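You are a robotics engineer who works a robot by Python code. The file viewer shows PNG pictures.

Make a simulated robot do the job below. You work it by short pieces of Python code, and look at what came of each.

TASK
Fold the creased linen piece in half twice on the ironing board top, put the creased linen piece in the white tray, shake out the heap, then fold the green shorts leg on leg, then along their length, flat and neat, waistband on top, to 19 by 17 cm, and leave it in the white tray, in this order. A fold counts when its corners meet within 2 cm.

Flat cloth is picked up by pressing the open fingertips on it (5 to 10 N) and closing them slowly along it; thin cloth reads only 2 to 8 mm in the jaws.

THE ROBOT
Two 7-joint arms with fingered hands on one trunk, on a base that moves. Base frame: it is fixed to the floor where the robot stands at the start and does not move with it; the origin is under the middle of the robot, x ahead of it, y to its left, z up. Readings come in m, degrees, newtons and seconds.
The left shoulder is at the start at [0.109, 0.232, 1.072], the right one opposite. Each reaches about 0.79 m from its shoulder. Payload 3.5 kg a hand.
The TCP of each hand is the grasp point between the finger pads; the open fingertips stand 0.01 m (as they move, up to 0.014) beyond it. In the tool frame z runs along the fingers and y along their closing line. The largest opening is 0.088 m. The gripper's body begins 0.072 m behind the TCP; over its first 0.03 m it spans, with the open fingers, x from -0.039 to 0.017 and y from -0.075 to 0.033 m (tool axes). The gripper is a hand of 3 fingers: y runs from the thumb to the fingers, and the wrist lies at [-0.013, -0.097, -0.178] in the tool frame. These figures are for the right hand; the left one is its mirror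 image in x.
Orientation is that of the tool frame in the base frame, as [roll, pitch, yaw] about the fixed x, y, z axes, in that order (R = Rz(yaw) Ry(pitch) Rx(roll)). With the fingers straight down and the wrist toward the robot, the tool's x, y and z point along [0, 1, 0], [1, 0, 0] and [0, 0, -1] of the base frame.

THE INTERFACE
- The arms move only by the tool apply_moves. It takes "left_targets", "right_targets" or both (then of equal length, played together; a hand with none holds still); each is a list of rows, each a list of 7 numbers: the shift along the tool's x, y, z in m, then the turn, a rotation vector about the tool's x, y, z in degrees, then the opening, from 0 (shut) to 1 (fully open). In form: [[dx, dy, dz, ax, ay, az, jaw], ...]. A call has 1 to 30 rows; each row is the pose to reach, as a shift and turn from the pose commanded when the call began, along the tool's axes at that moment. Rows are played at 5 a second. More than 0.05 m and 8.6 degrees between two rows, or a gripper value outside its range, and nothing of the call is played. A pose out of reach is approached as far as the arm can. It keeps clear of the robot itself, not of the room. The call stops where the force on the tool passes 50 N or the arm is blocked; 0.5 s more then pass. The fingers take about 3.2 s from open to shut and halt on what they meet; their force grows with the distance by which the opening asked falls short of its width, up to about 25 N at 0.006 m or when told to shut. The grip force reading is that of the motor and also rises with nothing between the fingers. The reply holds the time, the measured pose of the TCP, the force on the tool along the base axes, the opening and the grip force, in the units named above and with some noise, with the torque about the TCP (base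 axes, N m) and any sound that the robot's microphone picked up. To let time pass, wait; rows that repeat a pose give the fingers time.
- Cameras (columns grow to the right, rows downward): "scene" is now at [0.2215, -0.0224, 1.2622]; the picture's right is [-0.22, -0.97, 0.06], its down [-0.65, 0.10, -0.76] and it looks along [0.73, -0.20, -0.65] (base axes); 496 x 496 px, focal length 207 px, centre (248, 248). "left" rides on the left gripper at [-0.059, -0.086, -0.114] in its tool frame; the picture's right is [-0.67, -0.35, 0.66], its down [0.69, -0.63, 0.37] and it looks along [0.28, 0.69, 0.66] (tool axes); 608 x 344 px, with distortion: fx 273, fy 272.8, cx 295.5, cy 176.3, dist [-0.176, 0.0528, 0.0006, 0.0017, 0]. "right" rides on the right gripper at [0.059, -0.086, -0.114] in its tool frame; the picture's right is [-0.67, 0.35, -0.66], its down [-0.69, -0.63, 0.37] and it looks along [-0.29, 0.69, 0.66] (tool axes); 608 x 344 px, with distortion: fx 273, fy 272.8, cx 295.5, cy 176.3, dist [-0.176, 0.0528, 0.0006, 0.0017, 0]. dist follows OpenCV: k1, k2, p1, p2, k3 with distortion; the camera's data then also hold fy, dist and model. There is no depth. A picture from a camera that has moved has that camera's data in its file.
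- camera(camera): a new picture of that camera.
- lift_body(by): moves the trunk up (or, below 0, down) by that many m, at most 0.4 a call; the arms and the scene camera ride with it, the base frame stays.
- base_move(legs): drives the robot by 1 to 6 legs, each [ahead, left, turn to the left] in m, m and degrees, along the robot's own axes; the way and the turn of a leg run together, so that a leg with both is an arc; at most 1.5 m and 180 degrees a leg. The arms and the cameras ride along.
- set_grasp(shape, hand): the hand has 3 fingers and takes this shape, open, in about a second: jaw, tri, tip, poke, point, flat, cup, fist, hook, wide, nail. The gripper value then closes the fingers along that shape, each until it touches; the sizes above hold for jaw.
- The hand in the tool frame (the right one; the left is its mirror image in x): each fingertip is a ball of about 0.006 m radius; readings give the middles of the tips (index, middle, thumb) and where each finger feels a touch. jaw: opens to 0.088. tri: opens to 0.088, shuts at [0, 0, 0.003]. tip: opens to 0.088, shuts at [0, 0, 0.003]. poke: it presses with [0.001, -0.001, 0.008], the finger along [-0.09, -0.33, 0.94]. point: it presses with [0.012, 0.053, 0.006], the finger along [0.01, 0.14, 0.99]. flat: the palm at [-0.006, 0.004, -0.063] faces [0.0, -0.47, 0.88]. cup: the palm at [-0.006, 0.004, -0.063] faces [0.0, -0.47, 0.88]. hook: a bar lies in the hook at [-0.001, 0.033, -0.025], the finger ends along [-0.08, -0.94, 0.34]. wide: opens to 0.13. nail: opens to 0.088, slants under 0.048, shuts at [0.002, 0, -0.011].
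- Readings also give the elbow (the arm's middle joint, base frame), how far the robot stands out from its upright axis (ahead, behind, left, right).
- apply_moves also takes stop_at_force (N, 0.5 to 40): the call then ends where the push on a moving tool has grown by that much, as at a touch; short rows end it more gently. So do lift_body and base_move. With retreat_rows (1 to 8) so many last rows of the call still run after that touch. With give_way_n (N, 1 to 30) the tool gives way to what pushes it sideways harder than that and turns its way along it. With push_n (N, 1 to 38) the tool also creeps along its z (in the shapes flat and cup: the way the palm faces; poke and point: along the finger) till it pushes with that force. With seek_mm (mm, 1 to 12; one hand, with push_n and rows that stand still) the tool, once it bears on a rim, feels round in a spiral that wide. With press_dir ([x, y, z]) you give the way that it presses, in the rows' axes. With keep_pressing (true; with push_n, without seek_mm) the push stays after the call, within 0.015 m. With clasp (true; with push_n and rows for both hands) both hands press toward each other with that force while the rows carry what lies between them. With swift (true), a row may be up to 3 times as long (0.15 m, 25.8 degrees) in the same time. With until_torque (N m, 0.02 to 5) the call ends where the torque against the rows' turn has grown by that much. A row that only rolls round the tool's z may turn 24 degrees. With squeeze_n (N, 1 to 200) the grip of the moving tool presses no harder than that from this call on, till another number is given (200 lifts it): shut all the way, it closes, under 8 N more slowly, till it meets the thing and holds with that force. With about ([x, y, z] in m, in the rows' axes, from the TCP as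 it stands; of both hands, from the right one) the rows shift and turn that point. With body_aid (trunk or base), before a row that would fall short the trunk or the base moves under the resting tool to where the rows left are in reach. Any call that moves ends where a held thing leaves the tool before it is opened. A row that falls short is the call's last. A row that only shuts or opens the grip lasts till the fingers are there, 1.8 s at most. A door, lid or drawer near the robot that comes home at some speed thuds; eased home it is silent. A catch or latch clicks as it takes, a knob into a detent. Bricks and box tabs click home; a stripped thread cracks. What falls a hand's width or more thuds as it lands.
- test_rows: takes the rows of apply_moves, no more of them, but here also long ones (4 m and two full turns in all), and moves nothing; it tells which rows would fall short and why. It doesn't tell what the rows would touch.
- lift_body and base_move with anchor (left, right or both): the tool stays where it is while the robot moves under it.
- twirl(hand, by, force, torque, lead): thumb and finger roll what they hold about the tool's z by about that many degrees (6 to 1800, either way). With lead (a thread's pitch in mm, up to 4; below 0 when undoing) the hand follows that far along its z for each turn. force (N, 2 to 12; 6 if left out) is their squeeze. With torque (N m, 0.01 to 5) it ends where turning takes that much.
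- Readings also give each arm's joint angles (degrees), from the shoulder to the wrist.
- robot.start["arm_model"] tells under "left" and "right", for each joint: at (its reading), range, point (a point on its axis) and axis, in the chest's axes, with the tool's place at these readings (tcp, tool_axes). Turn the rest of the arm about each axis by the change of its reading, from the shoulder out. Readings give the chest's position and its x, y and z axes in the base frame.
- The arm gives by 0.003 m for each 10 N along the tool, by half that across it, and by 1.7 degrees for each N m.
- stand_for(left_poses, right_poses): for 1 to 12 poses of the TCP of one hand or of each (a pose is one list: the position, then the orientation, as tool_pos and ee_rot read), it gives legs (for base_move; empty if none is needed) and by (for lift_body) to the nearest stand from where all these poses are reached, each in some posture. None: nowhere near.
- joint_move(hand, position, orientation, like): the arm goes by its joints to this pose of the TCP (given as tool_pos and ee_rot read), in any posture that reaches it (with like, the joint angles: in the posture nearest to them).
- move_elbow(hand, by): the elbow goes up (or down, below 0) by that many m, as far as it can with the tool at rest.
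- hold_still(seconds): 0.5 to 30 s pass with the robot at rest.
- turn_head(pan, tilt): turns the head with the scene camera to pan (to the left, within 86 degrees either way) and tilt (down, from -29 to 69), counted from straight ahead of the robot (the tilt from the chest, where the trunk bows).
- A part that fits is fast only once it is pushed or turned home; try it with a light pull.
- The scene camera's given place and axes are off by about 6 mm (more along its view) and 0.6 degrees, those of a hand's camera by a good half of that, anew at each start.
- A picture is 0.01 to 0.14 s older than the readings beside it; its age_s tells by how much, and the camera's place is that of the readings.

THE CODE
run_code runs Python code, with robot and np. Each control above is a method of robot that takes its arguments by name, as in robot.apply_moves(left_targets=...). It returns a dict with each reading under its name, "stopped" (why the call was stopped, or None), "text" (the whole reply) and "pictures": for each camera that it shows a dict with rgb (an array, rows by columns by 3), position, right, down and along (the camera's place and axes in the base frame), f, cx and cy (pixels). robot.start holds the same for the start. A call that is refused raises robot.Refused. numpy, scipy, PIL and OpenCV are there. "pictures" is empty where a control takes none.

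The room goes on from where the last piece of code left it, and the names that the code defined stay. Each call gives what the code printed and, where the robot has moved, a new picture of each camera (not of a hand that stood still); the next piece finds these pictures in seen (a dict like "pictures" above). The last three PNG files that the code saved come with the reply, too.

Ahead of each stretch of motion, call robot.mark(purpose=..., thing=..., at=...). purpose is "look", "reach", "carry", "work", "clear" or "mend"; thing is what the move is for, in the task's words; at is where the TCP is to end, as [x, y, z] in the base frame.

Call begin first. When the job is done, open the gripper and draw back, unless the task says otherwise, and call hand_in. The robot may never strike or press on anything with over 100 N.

Request:
begin()

```text
The code runs in /workdir/runs/start0.
t: 0.0
left_tool_pos: [0.4114, 0.1323, 1.0483]
left_ee_rot: [-179.9, -0.1, 90.0]
left_force: [0.0, 0.0, 0.0]
left_torque: [0.0, 0.0, 0.0]
left_finger_gap: 0.0877
left_finger_force: 0.1
left_shape: jaw
left_fingertips: [[-0.0054, 0.0489, 0.0015], [0.009, 0.05, 0.0027], [0.0003, -0.0502, 0.0013]]
left_joint angles: [115.5, 73.3, -57.9, 137.0, 128.7, -119.0, 130.6]
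left_elbow: [0.308, 0.43, 1.187]
right_tool_pos: [0.4308, -0.2964, 1.0473]
right_ee_rot: [-179.9, -0.1, 89.9]
right_force: [0.0, 0.0, 0.0]
right_torque: [0.0, 0.0, 0.0]
right_finger_gap: 0.0876
right_finger_force: 0.0
right_shape: jaw
right_fingertips: [[0.005, 0.0487, 0.0015], [-0.0091, 0.0506, 0.0032], [0.0003, -0.0504, 0.0013]]
right_joint angles: [52.1, 105.0, -3.2, 131.2, 123.4, -97.8, 84.1]
right_elbow: [0.155, -0.521, 1.146]
trunk travel left (down, up): [-0.143, 0.311]
robot x, y, heading: [0.0, -0.0015, 0.0]
stands out: [0.49, 0.24, 0.49, 0.59]
chest position: [0.0496, -0.0006, 1.0595]
chest axes: [[0.9669, 0.0001, -0.2552], [0.0, 1.0, 0.0006], [0.2552, -0.0006, 0.9669]]
head pan, tilt: [-12.9, 26.4]
at 0 s; pictures: scene, right, left
```

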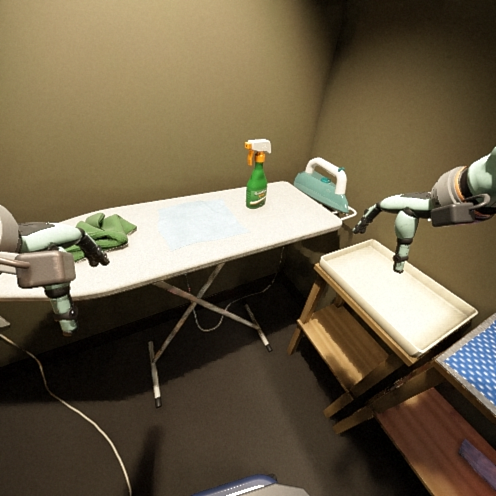

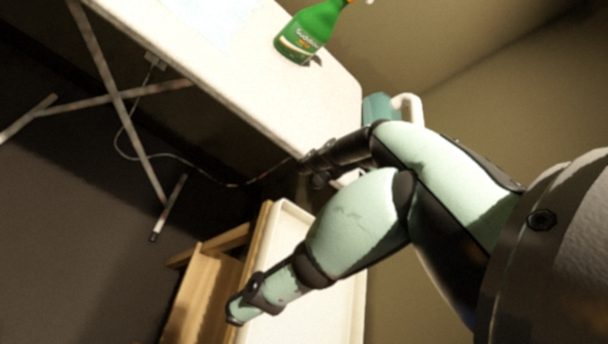

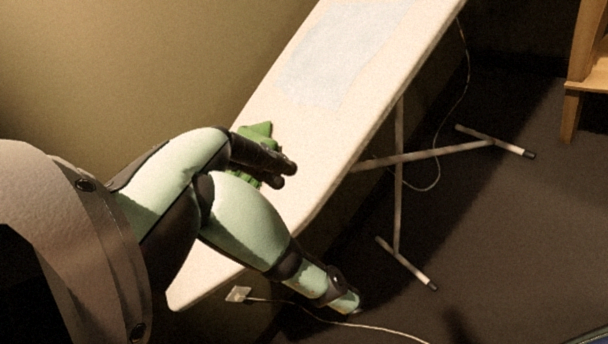

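```python
import numpy as np, cv2, json
from PIL import Image
st=robot.start
print(st.keys())
for k,v in st['pictures'].items():
    print(k,{a:(b if a!='rgb' else b.shape) for a,b in v.items()})
print(json.dumps(st['arm_model'],default=lambda o:np.array(o).tolist()))
P0=st['pictures']
def save(p,name,sc=2,crop=None):
    im=p['rgb'] if isinstance(p,dict) else p
    if crop: im=im[crop[1]:crop[3],crop[0]:crop[2]]
    im=cv2.resize(np.ascontiguousarray(im),None,fx=sc,fy=sc,interpolation=cv2.INTER_CUBIC)
    Image.fromarray(im).save(name)
save(P0['scene'],'a.png',4,(40,120,380,340))
save(P0['left'],'b.png',2)
save(P0['right'],'c.png',2)
```

```text
dict_keys(['stopped', 'text', 't', 'left_tool_pos', 'left_ee_rot', 'left_force', 'left_torque', 'left_finger_gap', 'left_finger_force', 'left_shape', 'left_fingertips', 'left_joint angles', 'left_elbow', 'right_tool_pos', 'right_ee_rot', 'right_force', 'right_torque', 'right_finger_gap', 'right_finger_force', 'right_shape', 'right_fingertips', 'right_joint angles', 'right_elbow', 'trunk travel left (down, up)', 'robot x, y, heading', 'stands out', 'chest position', 'chest axes', 'head pan, tilt', 'pictures', 'arm_model'])
scene {'position': array([ 0.2215, -0.0224,  1.2622]), 'right': array([-0.2158, -0.9748,  0.0564]), 'down': array([-0.6481,  0.0998, -0.755 ]), 'along': array([ 0.7303, -0.1995, -0.6533]), 'f': 206.7, 'cx': 248.0, 'cy': 248.0, 'age_s': 0.029, 'rgb': (496, 496, 3)}
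right {'position': array([ 0.3452, -0.2379,  1.1612]), 'right': array([ 0.3473, -0.6719,  0.6543]), 'down': array([-0.6316, -0.6833, -0.3665]), 'along': array([ 0.6932, -0.286 , -0.6617]), 'f': 273.0, 'cx': 295.5, 'cy': 176.3, 'fy': 272.8, 'dist': array([-0.176 ,  0.0528,  0.0006,  0.0017,  0.    ]), 'model': 'radial', 'age_s': 0.019, 'rgb': (344, 608, 3)}
left {'position': array([0.3255, 0.0738, 1.162 ]), 'right': array([-0.35  , -0.6682, -0.6566]), 'down': array([-0.6285,  0.6872, -0.3643]), 'along': array([ 0.6946,  0.2851, -0.6605]), 'f': 273.0, 'cx': 295.5, 'cy': 176.3, 'fy': 272.8, 'dist': array([-0.176 ,  0.0528,  0.0006,  0.0017,  0.    ]), 'model': 'radial', 'age_s': 0.042, 'rgb': (344, 608, 3)}
{"left": {"at": [115.45, 73.29, -57.94, 137.04, 128.72, -118.99, 130.56], "range": [[-66.0, 170.0], [-23.0, 147.0], [-147.0, 147.0], [2.0, 144.0], [-164.0, 164.0], [-164.0, 164.0], [-172.0, 172.0]], "point": [[0.0363, 0.1736, 0.0004], [0.0542, 0.2326, 0.0277], [0.0996, 0.2979, 0.0706], [0.2172, 0.4304, 0.1884], [0.2272, 0.3393, 0.2168], [0.2094, 0.1462, 0.2298], [0.2527, 0.1462, 0.1958]], "axis": [[0.0008, -0.9555, -0.295], [-0.4326, -0.2663, 0.8614], [-0.5022, -0.7223, -0.4755], [0.7641, -0.1132, -0.6351], [0.0916, 0.9936, -0.0668], [-0.7995, 0.5631, -0.2093], [-0.7871, 0.0, 0.6169]], "slides": [false, false, false, false, false, false, false], "tcp": [0.3488, 0.1335, 0.0829], "tool_axes": [[0.0001, 1.0, 0.0], [0.9663, -0.0001, 0.2574], [0.2574, 0.0, -0.9663]]}, "right": {"at": [52.07, 104.98, -3.21, 131.2, 123.45, -97.8, 84.14], "range": [[-66.0, 170.0], [-23.0, 147.0], [-147.0, 147.0], [2.0, 144.0], [-164.0, 164.0], [-164.0, 164.0], [-172.0, 172.0]], "point": [[0.0363, -0.1724, 0.0006], [0.052, -0.2375, 0.0081], [0.0546, -0.3244, 0.0327], [0.0798, -0.5206, 0.1112], [0.1362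, -0.4638, 0.164], [0.2283, -0.3077, 0.2345], [0.2716, -0.3078, 0.2005]], "axis": [[-0.0011, -0.9552, 0.2961], [-0.6122, -0.2334, -0.7554], [0.0294, -0.9615, 0.2733], [-0.7547, 0.1579, 0.6368], [0.4738, 0.8025, 0.3625], [0.9251, -0.0896, 0.369], [0.7868, -0.0009, -0.6172]], "slides": [false, false, false, false, false, false, false], "tcp": [0.3677, -0.2952, 0.0875], "tool_axes": [[0.0013, 1.0, 0.0002], [0.9664, -0.0013, 0.2569], [0.2569, -0.0001, -0.9664]]}}
at 0 s; pictures: a.png, b.png, c.png
```

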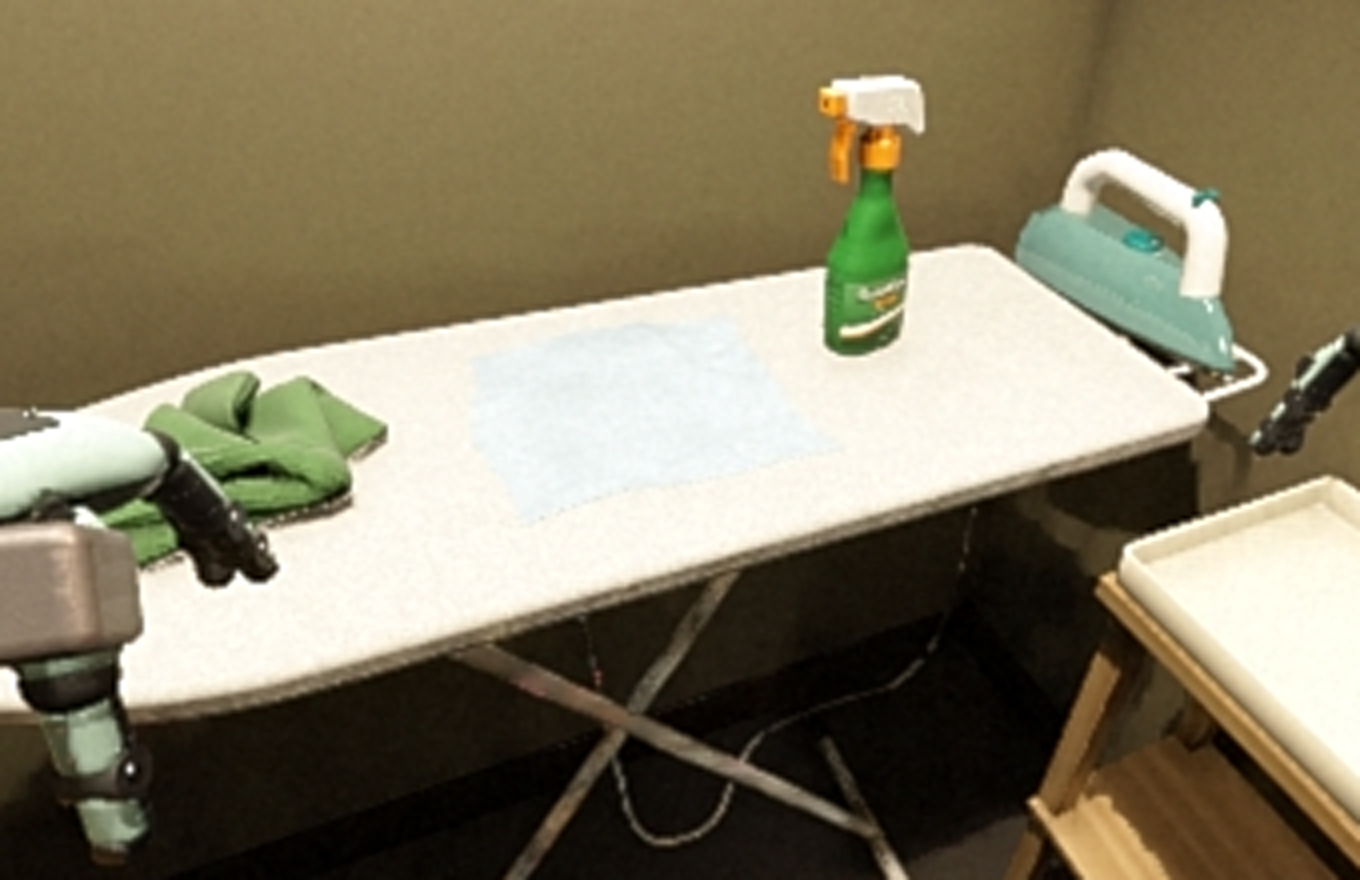

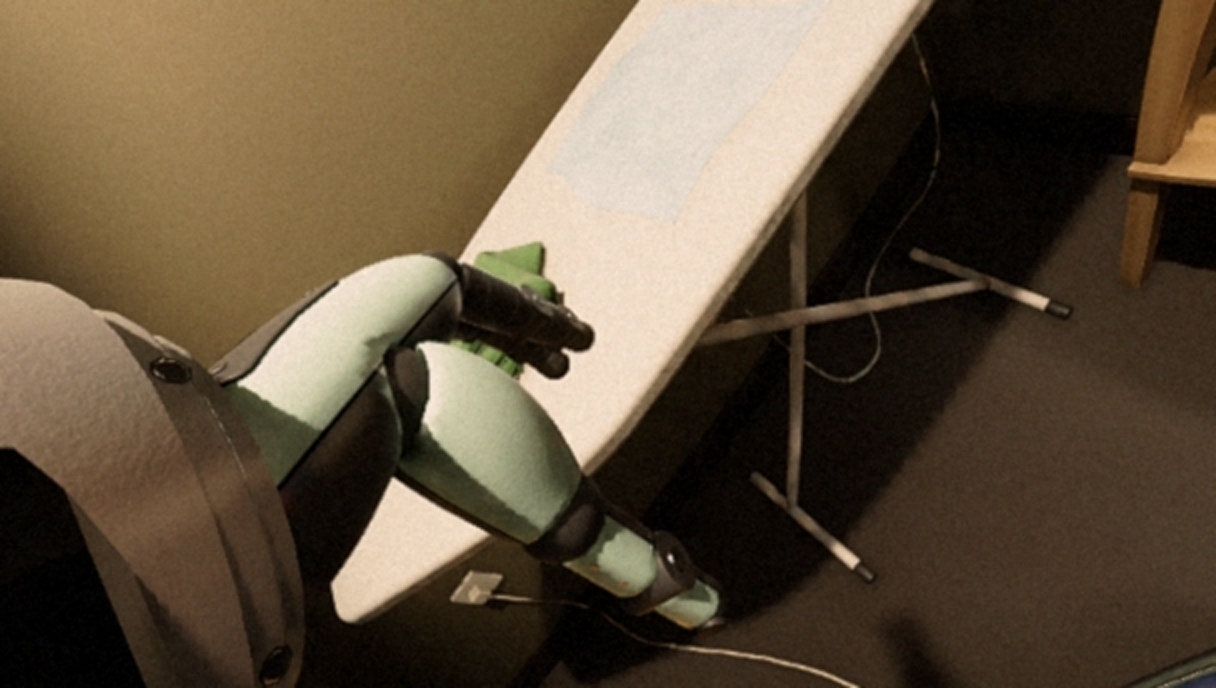

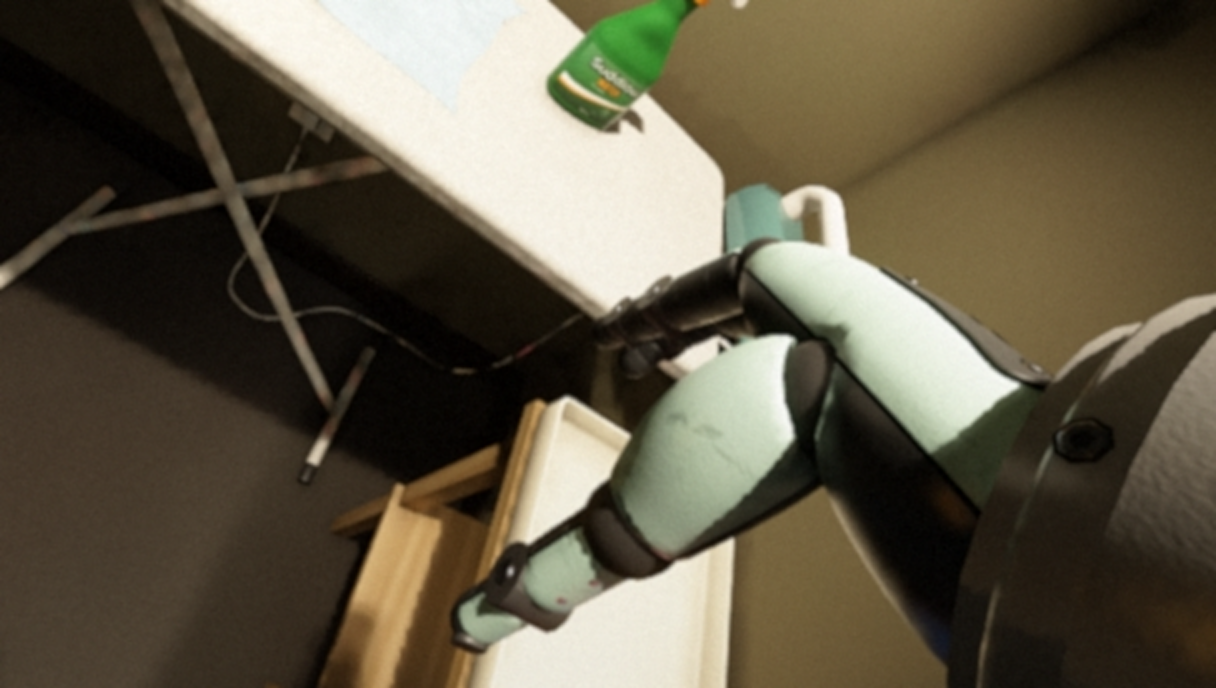

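```python
from scipy.spatial.transform import Rotation as Rot
def K(p): return np.array([[p['f'],0,p['cx']],[0,p.get('fy',p['f']),p['cy']],[0,0,1.]])
def Rc(p):
    R=np.array([p['right'],p['down'],p['along']],float)
    u,s,vt=np.linalg.svd(R); return u@vt
def ray(p,uv):
    uv=np.array(uv,float)
    if 'dist' in p:
        n=cv2.undistortPointsIter(uv.reshape(1,1,2),K(p),np.array(p['dist']),None,None,(3,50,1e-9)).ravel()
    else: n=np.array([(uv[0]-p['cx'])/p['f'],(uv[1]-p['cy'])/p['f']])
    d=Rc(p).T@np.array([n[0],n[1],1.]); return d/np.linalg.norm(d)
def hit(p,uv,z):
    d=ray(p,uv); o=np.array(p['position']); return o+d*(z-o[2])/d[2]
def proj(p,X):
    X=np.atleast_2d(np.array(X,float)); c=(X-p['position'])@Rc(p).T
    x=c[:,0]/c[:,2]; y=c[:,1]/c[:,2]
    bad=c[:,2]<=0.01
    if 'dist' in p:
        k1,k2,p1,p2,k3=p['dist']; r2=x*x+y*y; bad|=r2>3.5
        f=1+k1*r2+k2*r2*r2+k3*r2**3
        x,y=x*f+2*p1*x*y+p2*(r2+2*x*x), y*f+p1*(r2+2*y*y)+2*p2*x*y
    o=np.stack([x*p['f']+p['cx'],y*p.get('fy',p['f'])+p['cy']],1); o[bad]=-1e4
    return o
def tri(obs):
    A=np.zeros((3,3));b=np.zeros(3)
    for p,uv in obs:
        d=ray(p,uv);M=np.eye(3)-np.outer(d,d);A+=M;b+=M@p['position']
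    X=np.linalg.solve(A,b)
    return X.round(4),[np.round(proj(p,X)[0]-uv,1) for p,uv in obs]
def ortho(p,z,xr,yr,res=0.001,grid=0.05,name=None,enh=None,marks=None):
    xs=np.arange(xr[1],xr[0],-res); ys=np.arange(yr[1],yr[0],-res)
    XX,YY=np.meshgrid(xs,ys,indexing='ij')
    uv=proj(p,np.stack([XX.ravel(),YY.ravel(),np.full(XX.size,z)],1)).reshape(XX.shape+(2,)).astype(np.float32)
    src=p['rgb'] if enh is None else enh(p['rgb'])
    im=cv2.remap(np.ascontiguousarray(src),uv[...,0],uv[...,1],cv2.INTER_CUBIC)
    if grid:
        ov=im.copy()
        for x in np.arange(np.ceil(xr[0]/grid)*grid,xr[1],grid):
            r=int(round((xr[1]-x)/res)); cv2.line(ov,(0,r),(im.shape[1],r),(255,0,0),1); cv2.putText(im,'%.2f'%x,(2,r-2),0,0.45,(255,0,255),1); cv2.putText(ov,'%.2f'%x,(2,r-2),0,0.45,(255,0,255),1)
        for y in np.arange(np.ceil(yr[0]/grid)*grid,yr[1],grid):
            c=int(round((yr[1]-y)/res)); cv2.line(ov,(c,0),(c,im.shape[0]),(255,0,0),1); cv2.putText(im,'%.2f'%y,(c+2,12),0,0.45,(255,0,255),1); cv2.putText(ov,'%.2f'%y,(c+2,12),0,0.45,(255,0,255),1)
        im=cv2.addWeighted(im,0.7,ov,0.3,0)
    if marks is not None:
        for m in marks: cv2.circle(im,(int(round((yr[1]-m[1])/res)),int(round((xr[1]-m[0])/res))),4,(255,0,0),1)
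    if name: Image.fromarray(im).save(name)
    return im
S,L,R_=P0['scene'],P0['left'],P0['right']
sc=lambda u,v:(40+(u+.5)/4-.5,120+(v+.5)/4-.5)
h=lambda u,v:((u+.5)/2-.5,(v+.5)/2-.5)
print('near left',tri([(S,sc(527,522)),(L,h(675,222))]))
print('far left',tri([(S,sc(472,357)),(L,h(548,172))]))
print('near right',tri([(S,sc(846,448)),(R_,h(453,111))]))
print('far right',tri([(S,sc(732,319)),(R_,h(523,10))]))
print('tray corner',tri([(S,sc(1125,548)),(R_,h(562,398))]))
print('foot',tri([(S,(159,405)),(L,h(870,577))]))
print('foot2',tri([(S,(270,350)),(L,h(1067,312)),(R_,h(304,481))]))
print('green tip',tri([(S,sc(387,428)),(L,h(542,242))]))
```

```text
near left (array([0.7281, 0.0809, 0.8263]), [array([0.2, 1.5]), array([-1.8, -1.7])])
far left (array([1.0399, 0.1562, 0.7966]), [array([0.4, 0.7]), array([-1.1, -0.4])])
near right (array([ 0.6903, -0.1562,  0.9049]), [array([0. , 0.1]), array([ 0.1, -0.1])])
far right (array([ 0.898 , -0.0992,  0.9031]), [array([-0.,  0.]), array([ 0., -0.])])
tray corner (array([ 0.6397, -0.3823,  0.818 ]), [array([0.1, 0.2]), array([ 0.2, -0.3])])
foot (array([ 0.5537,  0.2868, -0.0118]), [array([-1.8,  1.6]), array([ 0.8, -2.2])])
foot2 (array([ 0.6911, -0.3216,  0.0191]), [array([-1.5,  0.8]), array([ 0.7, -2.1]), array([0.3, 0.8])])
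green tip (array([0.8961, 0.2109, 0.8134]), [array([0.3, 0.4]), array([-0.6, -0.2])])
at 0 s; pictures: none, as the robot has not moved
```

```python
for z in (0.86,0.89):
    ims=[ortho(p,z,(0.3,1.1),(-0.6,0.7),res=0.002,grid=0.1) for p in (S,L,R_)]
    Image.fromarray(np.vstack(ims)).save('z%d.png'%(z*100))
save(S,'s.png',3)
```

```text
at 0 s; pictures: z86.png, z89.png, s.png
```

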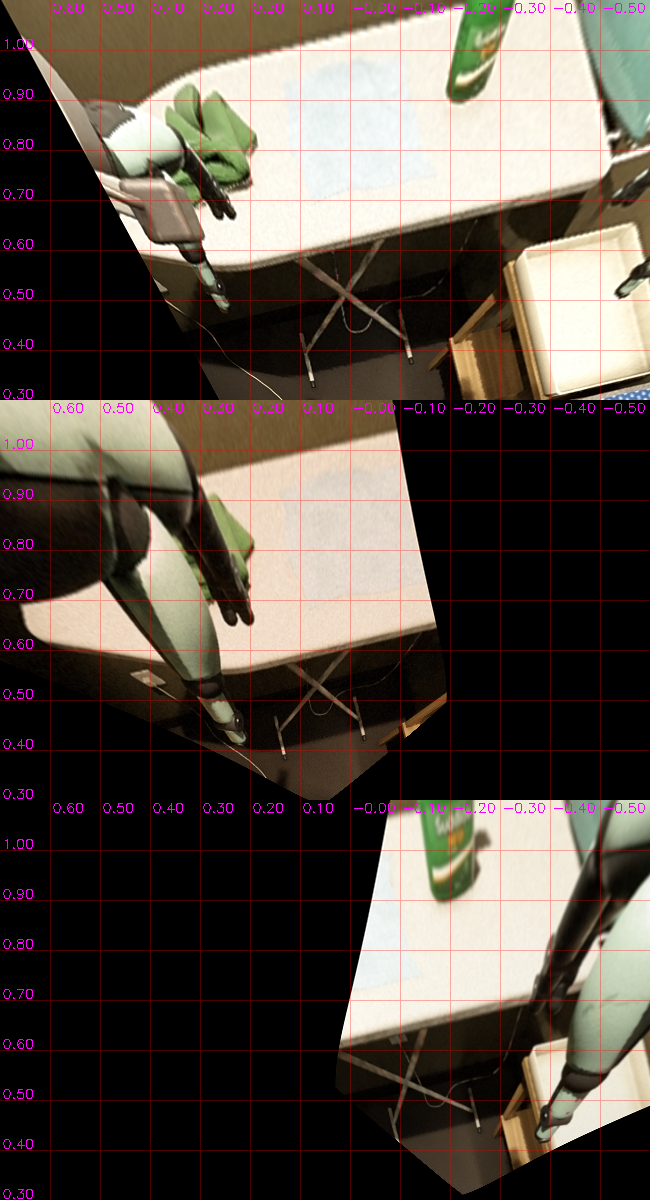

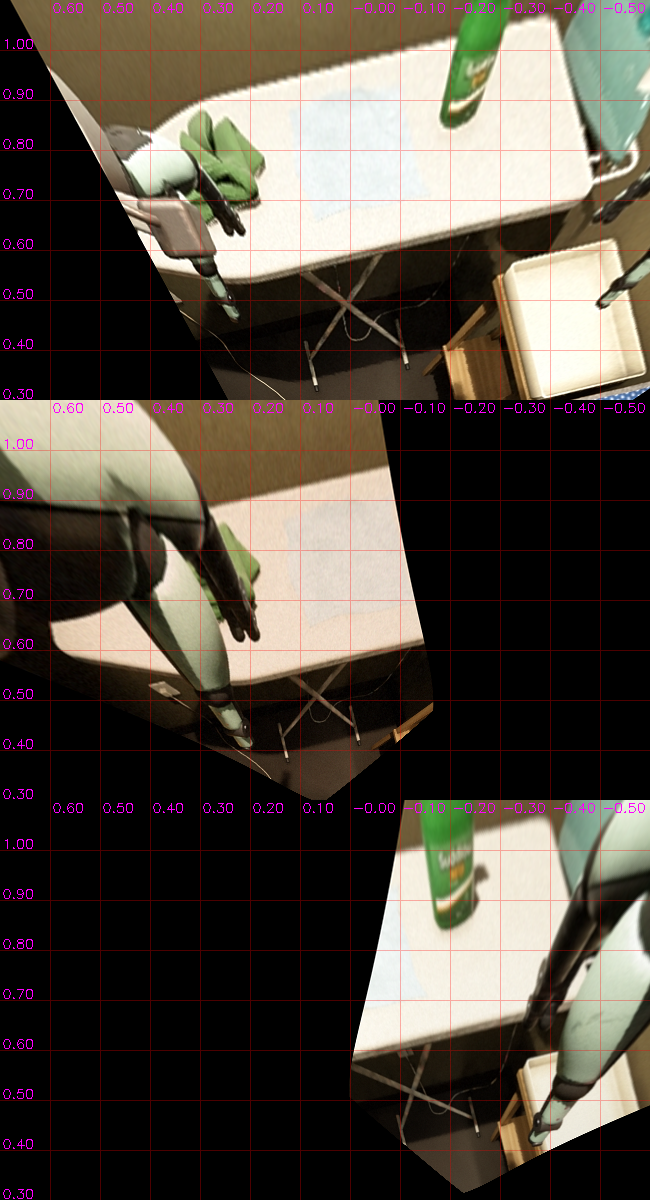

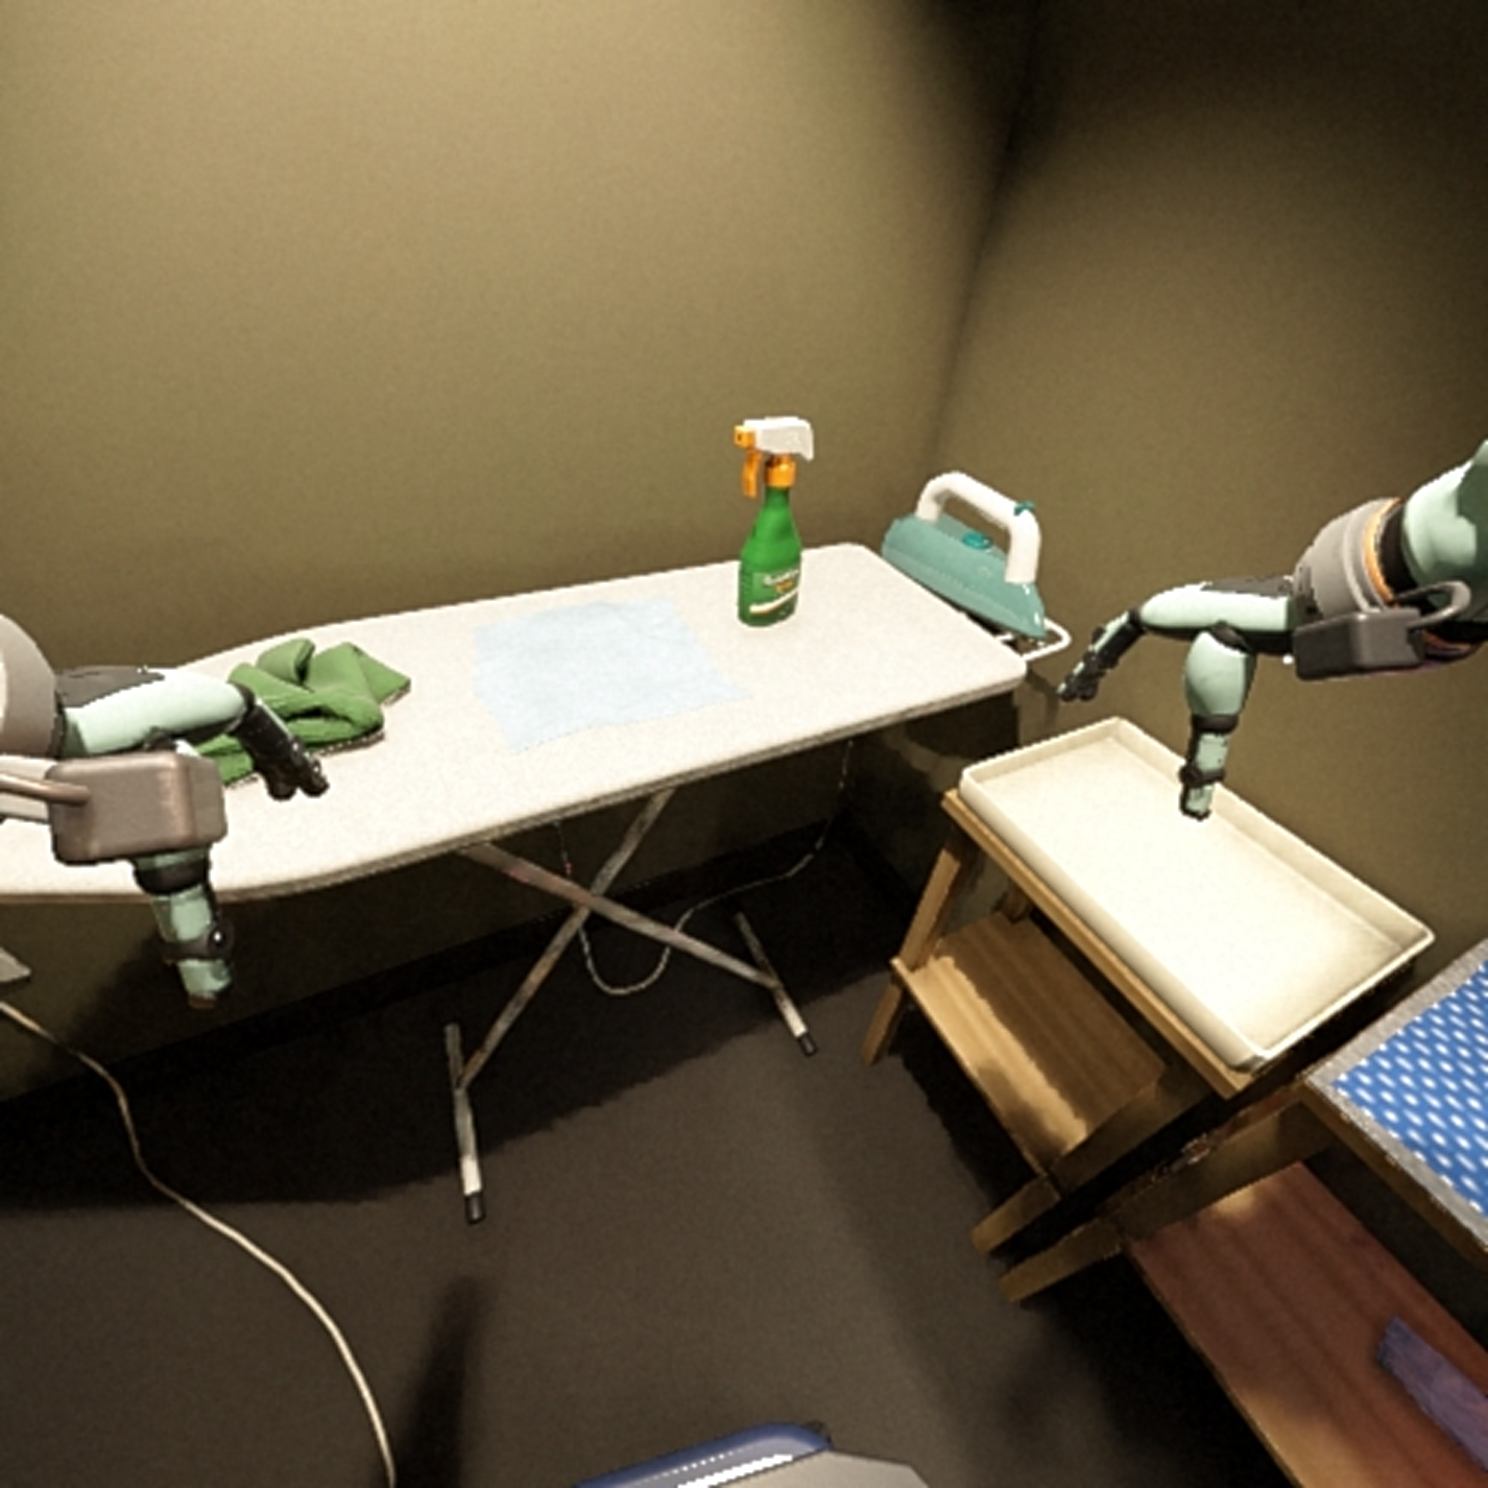

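```python
ortho(S,0.0,(-0.1,1.3),(-0.9,0.9),res=0.002,grid=0.1,name='floor.png')
for z in (0.80,0.82,0.85):
    print(z,[hit(S,np.array(q)/3,z).round(3) for q in [(962,772),(1118,718),(1434,937),(1262,1062)]])
for z in (0.885,0.9):
    print('edge',z,[hit(S,np.array(q)/3,z).round(3) for q in [(400,852),(700,760),(1000,675),(330,622),(600,578),(840,545)]])
    print('linen',[hit(S,sc(*q),z).round(3) for q in [(527,522),(472,357),(732,319),(846,448)]])
print('base front',[hit(S,(255,476),z).round(3) for z in (0.1,0.2,0.3,0.4)])
r=robot.stand_for(left_poses=[[0.67,0.06,0.9,180,0,90],[0.88,0.11,0.9,180,0,90],[0.78,0.08,1.03,180,0,90]],right_poses=[[0.71,-0.14,0.9,180,0,110],[0.91,-0.09,0.9,180,0,110],[0.81,-0.12,1.03,180,0,110]])
print(r['text'])
```

```text
0.8 [array([ 0.654, -0.395,  0.8  ]), array([ 0.715, -0.645,  0.8  ]), array([ 0.383, -0.724,  0.8  ]), array([ 0.323, -0.47 ,  0.8  ])]
0.82 [array([ 0.636, -0.379,  0.82 ]), array([ 0.694, -0.618,  0.82 ]), array([ 0.376, -0.694,  0.82 ]), array([ 0.318, -0.451,  0.82 ])]
0.85 [array([ 0.608, -0.354,  0.85 ]), array([ 0.662, -0.578,  0.85 ]), array([ 0.366, -0.648,  0.85 ]), array([ 0.312, -0.422,  0.85 ])]
edge 0.885 [array([0.562, 0.143, 0.885]), array([ 0.628, -0.094,  0.885]), array([ 0.714, -0.446,  0.885]), array([0.918, 0.278, 0.885]), array([ 0.996, -0.022,  0.885]), array([ 1.07 , -0.381,  0.885])]
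linen [array([0.666, 0.068, 0.885]), array([0.889, 0.124, 0.885]), array([ 0.932, -0.103,  0.885]), array([ 0.717, -0.164,  0.885])]
edge 0.9 [array([0.549, 0.137, 0.9  ]), array([ 0.612, -0.091,  0.9  ]), array([ 0.695, -0.429,  0.9  ]), array([0.891, 0.266, 0.9  ]), array([ 0.966, -0.022,  0.9  ]), array([ 1.036, -0.367,  0.9  ])]
linen [array([0.648, 0.064, 0.9  ]), array([0.863, 0.118, 0.9  ]), array([ 0.904, -0.1  ,  0.9  ]), array([ 0.697, -0.158,  0.9  ])]
base front [array([ 0.228, -0.118,  0.1  ]), array([ 0.227, -0.11 ,  0.2  ]), array([ 0.227, -0.102,  0.3  ]), array([ 0.226, -0.094,  0.4  ])]
legs: [[0.225, 0.075, 0.0]]
by: -0.1
at 0 s; pictures: scene, floor.png
```

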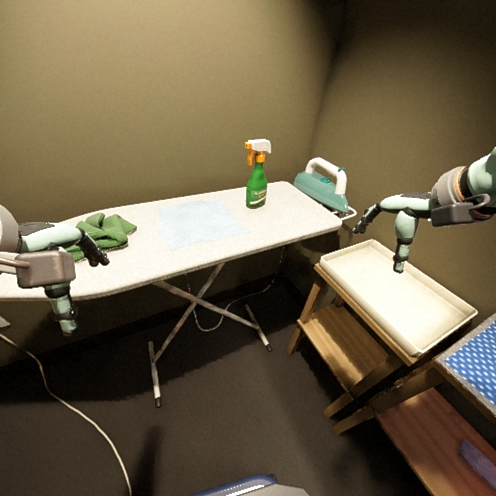

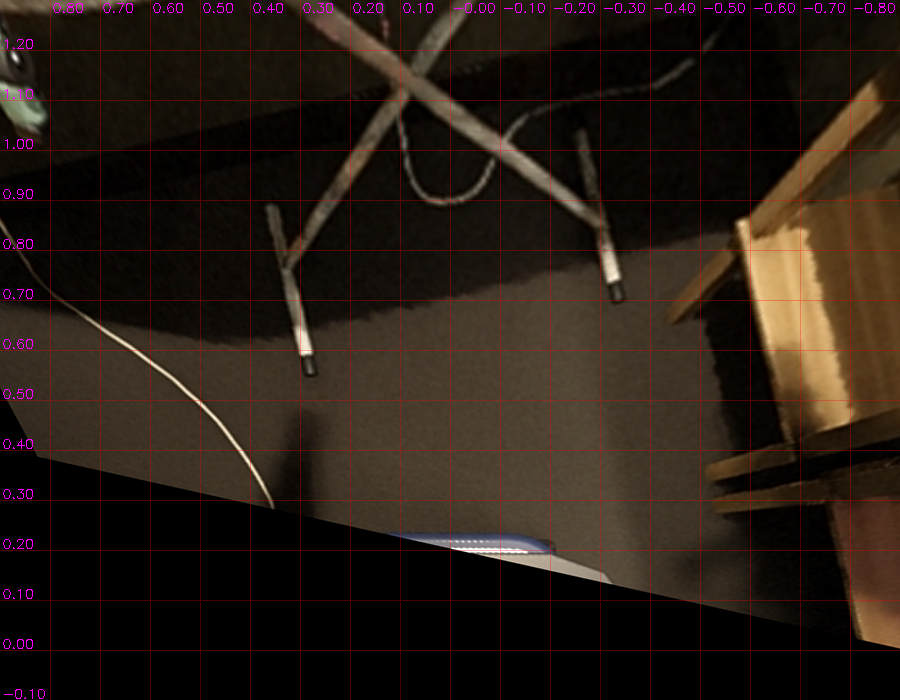

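```python
from scipy.spatial.transform import Slerp
from scipy.interpolate import PchipInterpolator
TH=13.5
RB=Rot.from_euler('z',TH,degrees=True).as_matrix()   # board -> base
toW=lambda p:RB@np.array(p,float)
toB=lambda p:RB.T@np.array(p,float)
def picB(p):
    q=dict(p)
    for k in ('position','right','down','along'): q[k]=toB(p[k])
    return q
R0=np.array([[0,1,0],[1,0,0],[0,0,-1.]])
def ori(yaw=0,pitch=0,roll=0):
    # board frame; pitch>0: fingers point away from the wrist; roll>0: fingers point to the hand's left
    return Rot.from_euler('z',yaw,degrees=True).as_matrix()@Rot.from_euler('y',-pitch,degrees=True).as_matrix()@Rot.from_euler('x',roll,degrees=True).as_matrix()@R0
last=dict(robot.start); JAW={'left':1.0,'right':1.0}
def upd(r):
    for k,v in r.items():
        if k not in('pictures',): last[k]=v
    return r
def pose(h):
    return toB(last[h+'_tool_pos']), RB.T@Rot.from_euler('xyz',last[h+'_ee_rot'],degrees=True).as_matrix()
def rows_of(h,traj,start=None):
    p0,r0=start if start is not None else pose(h)
    return [[*(r0.T@(np.array(p)-p0)),*Rot.from_matrix(r0.T@r).as_rotvec(degrees=True),float(np.clip(j,0,1))] for p,r,j in traj]
def spline(h,wps,ns,start=None):
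    # wps: [(pos,R,jaw)], ns: rows for each stretch; smooth through the waypoints
    p0,r0=start if start is not None else pose(h)
    t=np.r_[0,np.cumsum(ns)]; P=np.array([p0]+[np.array(w[0],float) for w in wps]); J=[JAW[h]]+[w[2] for w in wps]
    tt=np.arange(1,t[-1]+1)
    Pi=PchipInterpolator(t,P)(tt) if len(t)>2 else p0+np.outer(tt/t[-1],P[1]-p0)
    Ri=Slerp(t,Rot.from_matrix([r0]+[w[1] for w in wps]))(tt).as_matrix()
    return list(zip(Pi,Ri,np.interp(tt,t,J)))
def brief(r=None):
    r=r or last
    print('t',r.get('t'),'stopped',r.get('stopped'))
    for h in('left','right'):
        p,R=pose(h); M=R@R0.T; e=Rot.from_matrix(M).as_euler('ZYX',degrees=True)
        print(h,p.round(4),'ypr',np.round([e[0],-e[1],e[2]],1),'F',np.round(toB(last[h+'_force']),1),'gap',last[h+'_finger_gap'],'gf',last[h+'_finger_force'],'elb',toB(last[h+'_elbow']).round(3),'q',last[h+'_joint angles'])
def go(L=None,R=None,test=False,quiet=False,**kw):
    a={}
    if L is not None: a['left_targets']=rows_of('left',L)
    if R is not None: a['right_targets']=rows_of('right',R)
    if test:
        r=robot.test_rows(**a); print(r['text']); return r
    r=upd(robot.apply_moves(**a,**kw))
    if L is not None: JAW['left']=L[-1][2]
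    if R is not None: JAW['right']=R[-1][2]
    if not quiet: brief(r)
    return r
def mark(purpose,thing,at): robot.mark(purpose=purpose,thing=thing,at=[float(x) for x in toW(at)])
SB,LB,RB_=picB(S),picB(L),picB(R_)
print('bottle base',hit(SB,sc(865,352),0.89),'corner of room',hit(SB,(283,270),0.0))
print('nozzle',tri([(SB,sc(838,182)),(RB_,h(740,7))]))
mark('reach','creased linen piece',[0.66,-0.28,1.12])
p,R=pose('right')
tr=spline('right',[(toB([0.38,-0.20,1.04]),R,0.6)],[5])
p,R=pose('left')
tl=spline('left',[(toB([0.41,0.15,1.04]),R,0.6)],[5])
r=go(L=tl,R=tr)
r=upd(robot.lift_body(by=0.1)); print(r['text'])
```

```text
bottle base [ 0.77578773 -0.40392806  0.89      ] corner of room [ 1.12513593 -0.92762471  0.        ]
nozzle (array([ 0.8838, -0.4429,  1.027 ]), [array([ 5.5, -7.9]), array([-16.3,   1.3])])
t 2.7 stopped None
left [0.4327 0.0508 1.0409] ypr [-13.5  -0.1   0.1] F [ 1.4 -0.2  0.3] gap 0.0522 gf 0.1 elb [0.39  0.366 1.179] q [112.3, 77.3, -56.2, 139.4, 127.4, -117.1, 127.6]
right [ 0.3226 -0.2835  1.0405] ypr [-13.5  -0.3  -0.2] F [ 0.2 -0.3 -0.7] gap 0.0536 gf 0.0 elb [ 0.194 -0.52   1.078] q [80.8, 69.5, -13.7, 144.3, 162.3, -162.8, 155.7]
t: 4.5
left_tool_pos: [0.4102, 0.1509, 1.1398]
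left_ee_rot: [-179.9, -0.1, 90.0]
left_force: [-0.4, 1.0, -0.5]
left_torque: [-0.06, -0.1, -0.04]
left_finger_gap: 0.0522
left_finger_force: 0.0
left_shape: jaw
left_fingertips: [[-0.0046, 0.0317, 0.0035], [0.0092, 0.0327, 0.0029], [0.0007, -0.0332, 0.0031]]
left_joint angles: [112.9, 76.4, -73.7, 133.5, 114.7, -101.0, 115.4]
left_elbow: [0.244, 0.443, 1.313]
right_tool_pos: [0.3803, -0.2009, 1.1386]
right_ee_rot: [-179.9, 0.0, 89.9]
right_force: [0.1, -0.2, 1.1]
right_torque: [-0.23, 0.05, 0.13]
right_finger_gap: 0.0536
right_finger_force: 0.1
right_shape: jaw
right_fingertips: [[0.0053, 0.0321, 0.0029], [-0.0092, 0.0314, 0.0029], [0.0004, -0.0324, 0.0033]]
right_joint angles: [92.7, 85.8, -49.6, 140.4, 120.8, -109.1, 113.3]
right_elbow: [0.209, -0.487, 1.269]
trunk travel left (down, up): [-0.243, 0.211]
robot x, y, heading: [0.0, -0.0015, 0.0]
stands out: [0.47, 0.23, 0.51, 0.55]
chest position: [0.0091, -0.0003, 1.1671]
chest axes: [[0.9926, 0.0, -0.1215], [0.0, 1.0, 0.0003], [0.1215, -0.0003, 0.9926]]
head pan, tilt: [-12.9, 26.4]
at 5 s; pictures: scene, right, left
```

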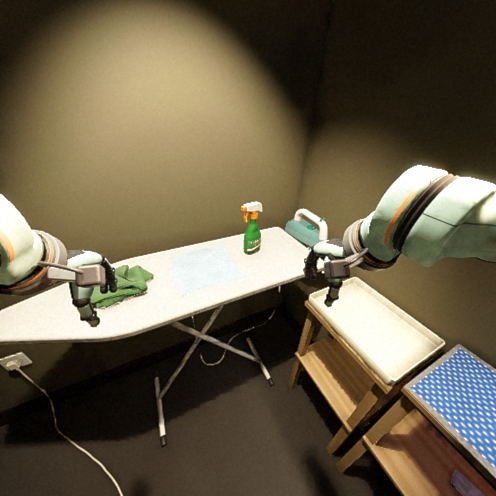

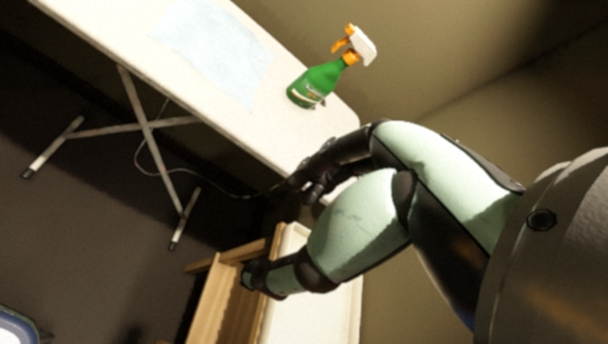

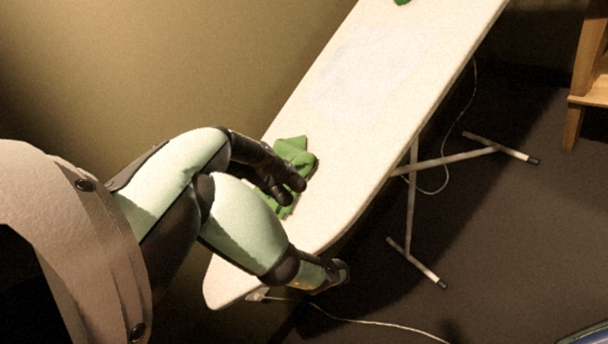

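```python
P1={k:picB(v) for k,v in seen.items()}
mark('reach','creased linen piece',[0.65,-0.28,1.14])
r=upd(robot.base_move(legs=[[0.278,-0.046,13.5]])); brief(r); print(r['robot x, y, heading'])
r=upd(robot.turn_head(pan=-10,tilt=48))
def shots(cams=('scene','left','right'),n=4):
    out={}
    for c in cams:
        ps=[robot.camera(camera=c)['pictures'][c] for i in range(n)]
        q=picB(ps[-1]); q['rgb']=np.mean([p['rgb'] for p in ps],0).round().astype(np.uint8); out[c]=q
    return out
P2=shots()
save(P2['scene'],'s.png',3)
```

```text
t 7.0 stopped None
left [0.6823 0.0714 1.1401] ypr [ 0.  -0.2  0.1] F [-1.3  1.  -0.8] gap 0.0522 gf 0.0 elb [0.515 0.364 1.313] q [113.0, 76.3, -73.7, 133.4, 114.9, -101.1, 115.5]
right [ 0.6517 -0.2796  1.1386] ypr [-0.1 -0.1  0. ] F [0.7 0.4 0.4] gap 0.0536 gf 0.1 elb [ 0.479 -0.565  1.269] q [92.8, 85.7, -49.5, 140.4, 121.0, -109.2, 113.5]
[0.2791, -0.0116, 13.6]
at 8 s; pictures: scene, right, left, s.png
```

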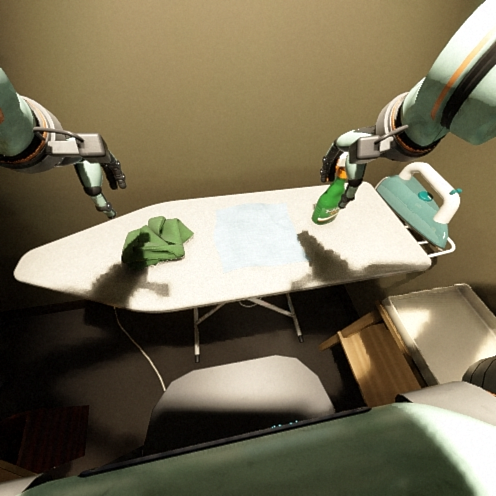

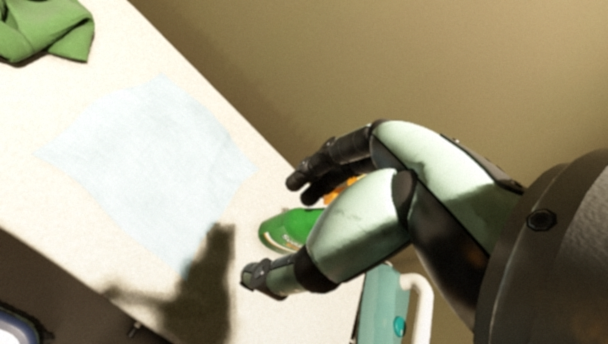

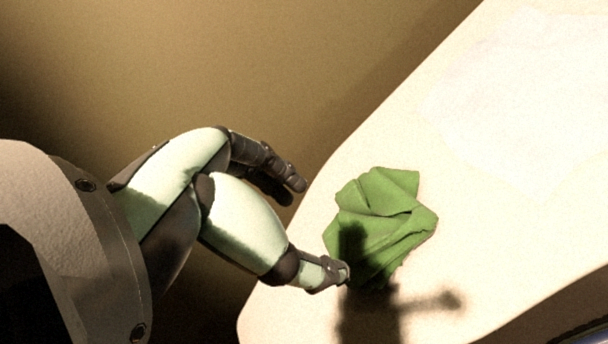

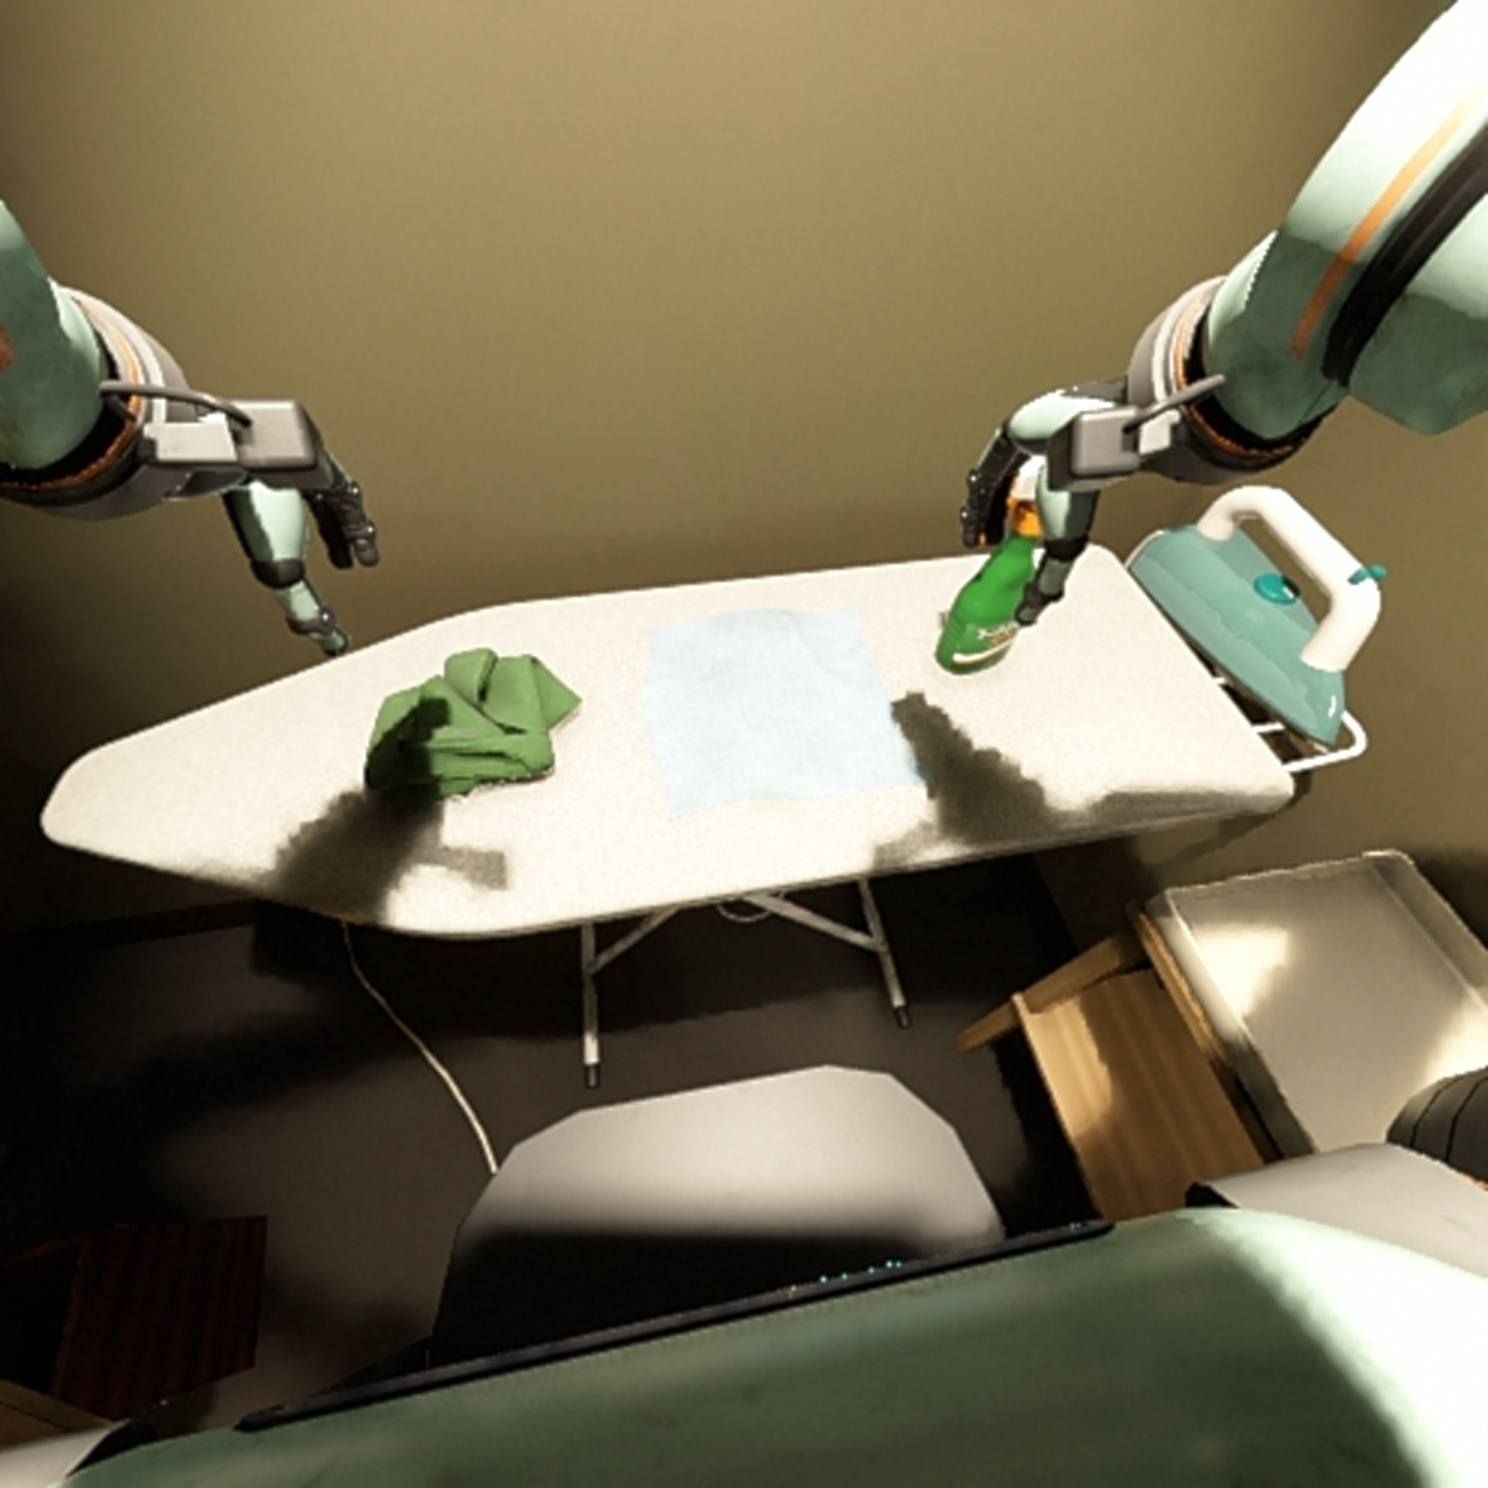

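```python
def blue(im):
    f=cv2.GaussianBlur(im.astype(np.float32),(0,0),0.7)
    d=(f[...,2]-f[...,0])/(f.mean(2)+8)
    lo,hi=np.percentile(d[f.mean(2)>190],[3,97])
    g=np.clip((d-lo)/(hi-lo),0,1)*255
    return np.dstack([g,g,g]).astype(np.uint8)
P2=shots(n=8)
ims=[ortho(P2[c],0.89,(0.58,0.94),(-0.40,-0.02),res=0.0008,enh=blue) for c in('scene','left','right')]
ims2=[ortho(P2[c],0.89,(0.58,0.94),(-0.40,-0.02),res=0.0008) for c in('scene','left','right')]
Image.fromarray(np.vstack([np.hstack(ims),np.hstack(ims2)])).save('o.png')
save(P1['right'],'r1.png',4,(240,0,440,140))
save(P1['scene'],'s1.png',8,(215,185,295,265))
```

```text
at 8 s; pictures: o.png, r1.png, s1.png
```

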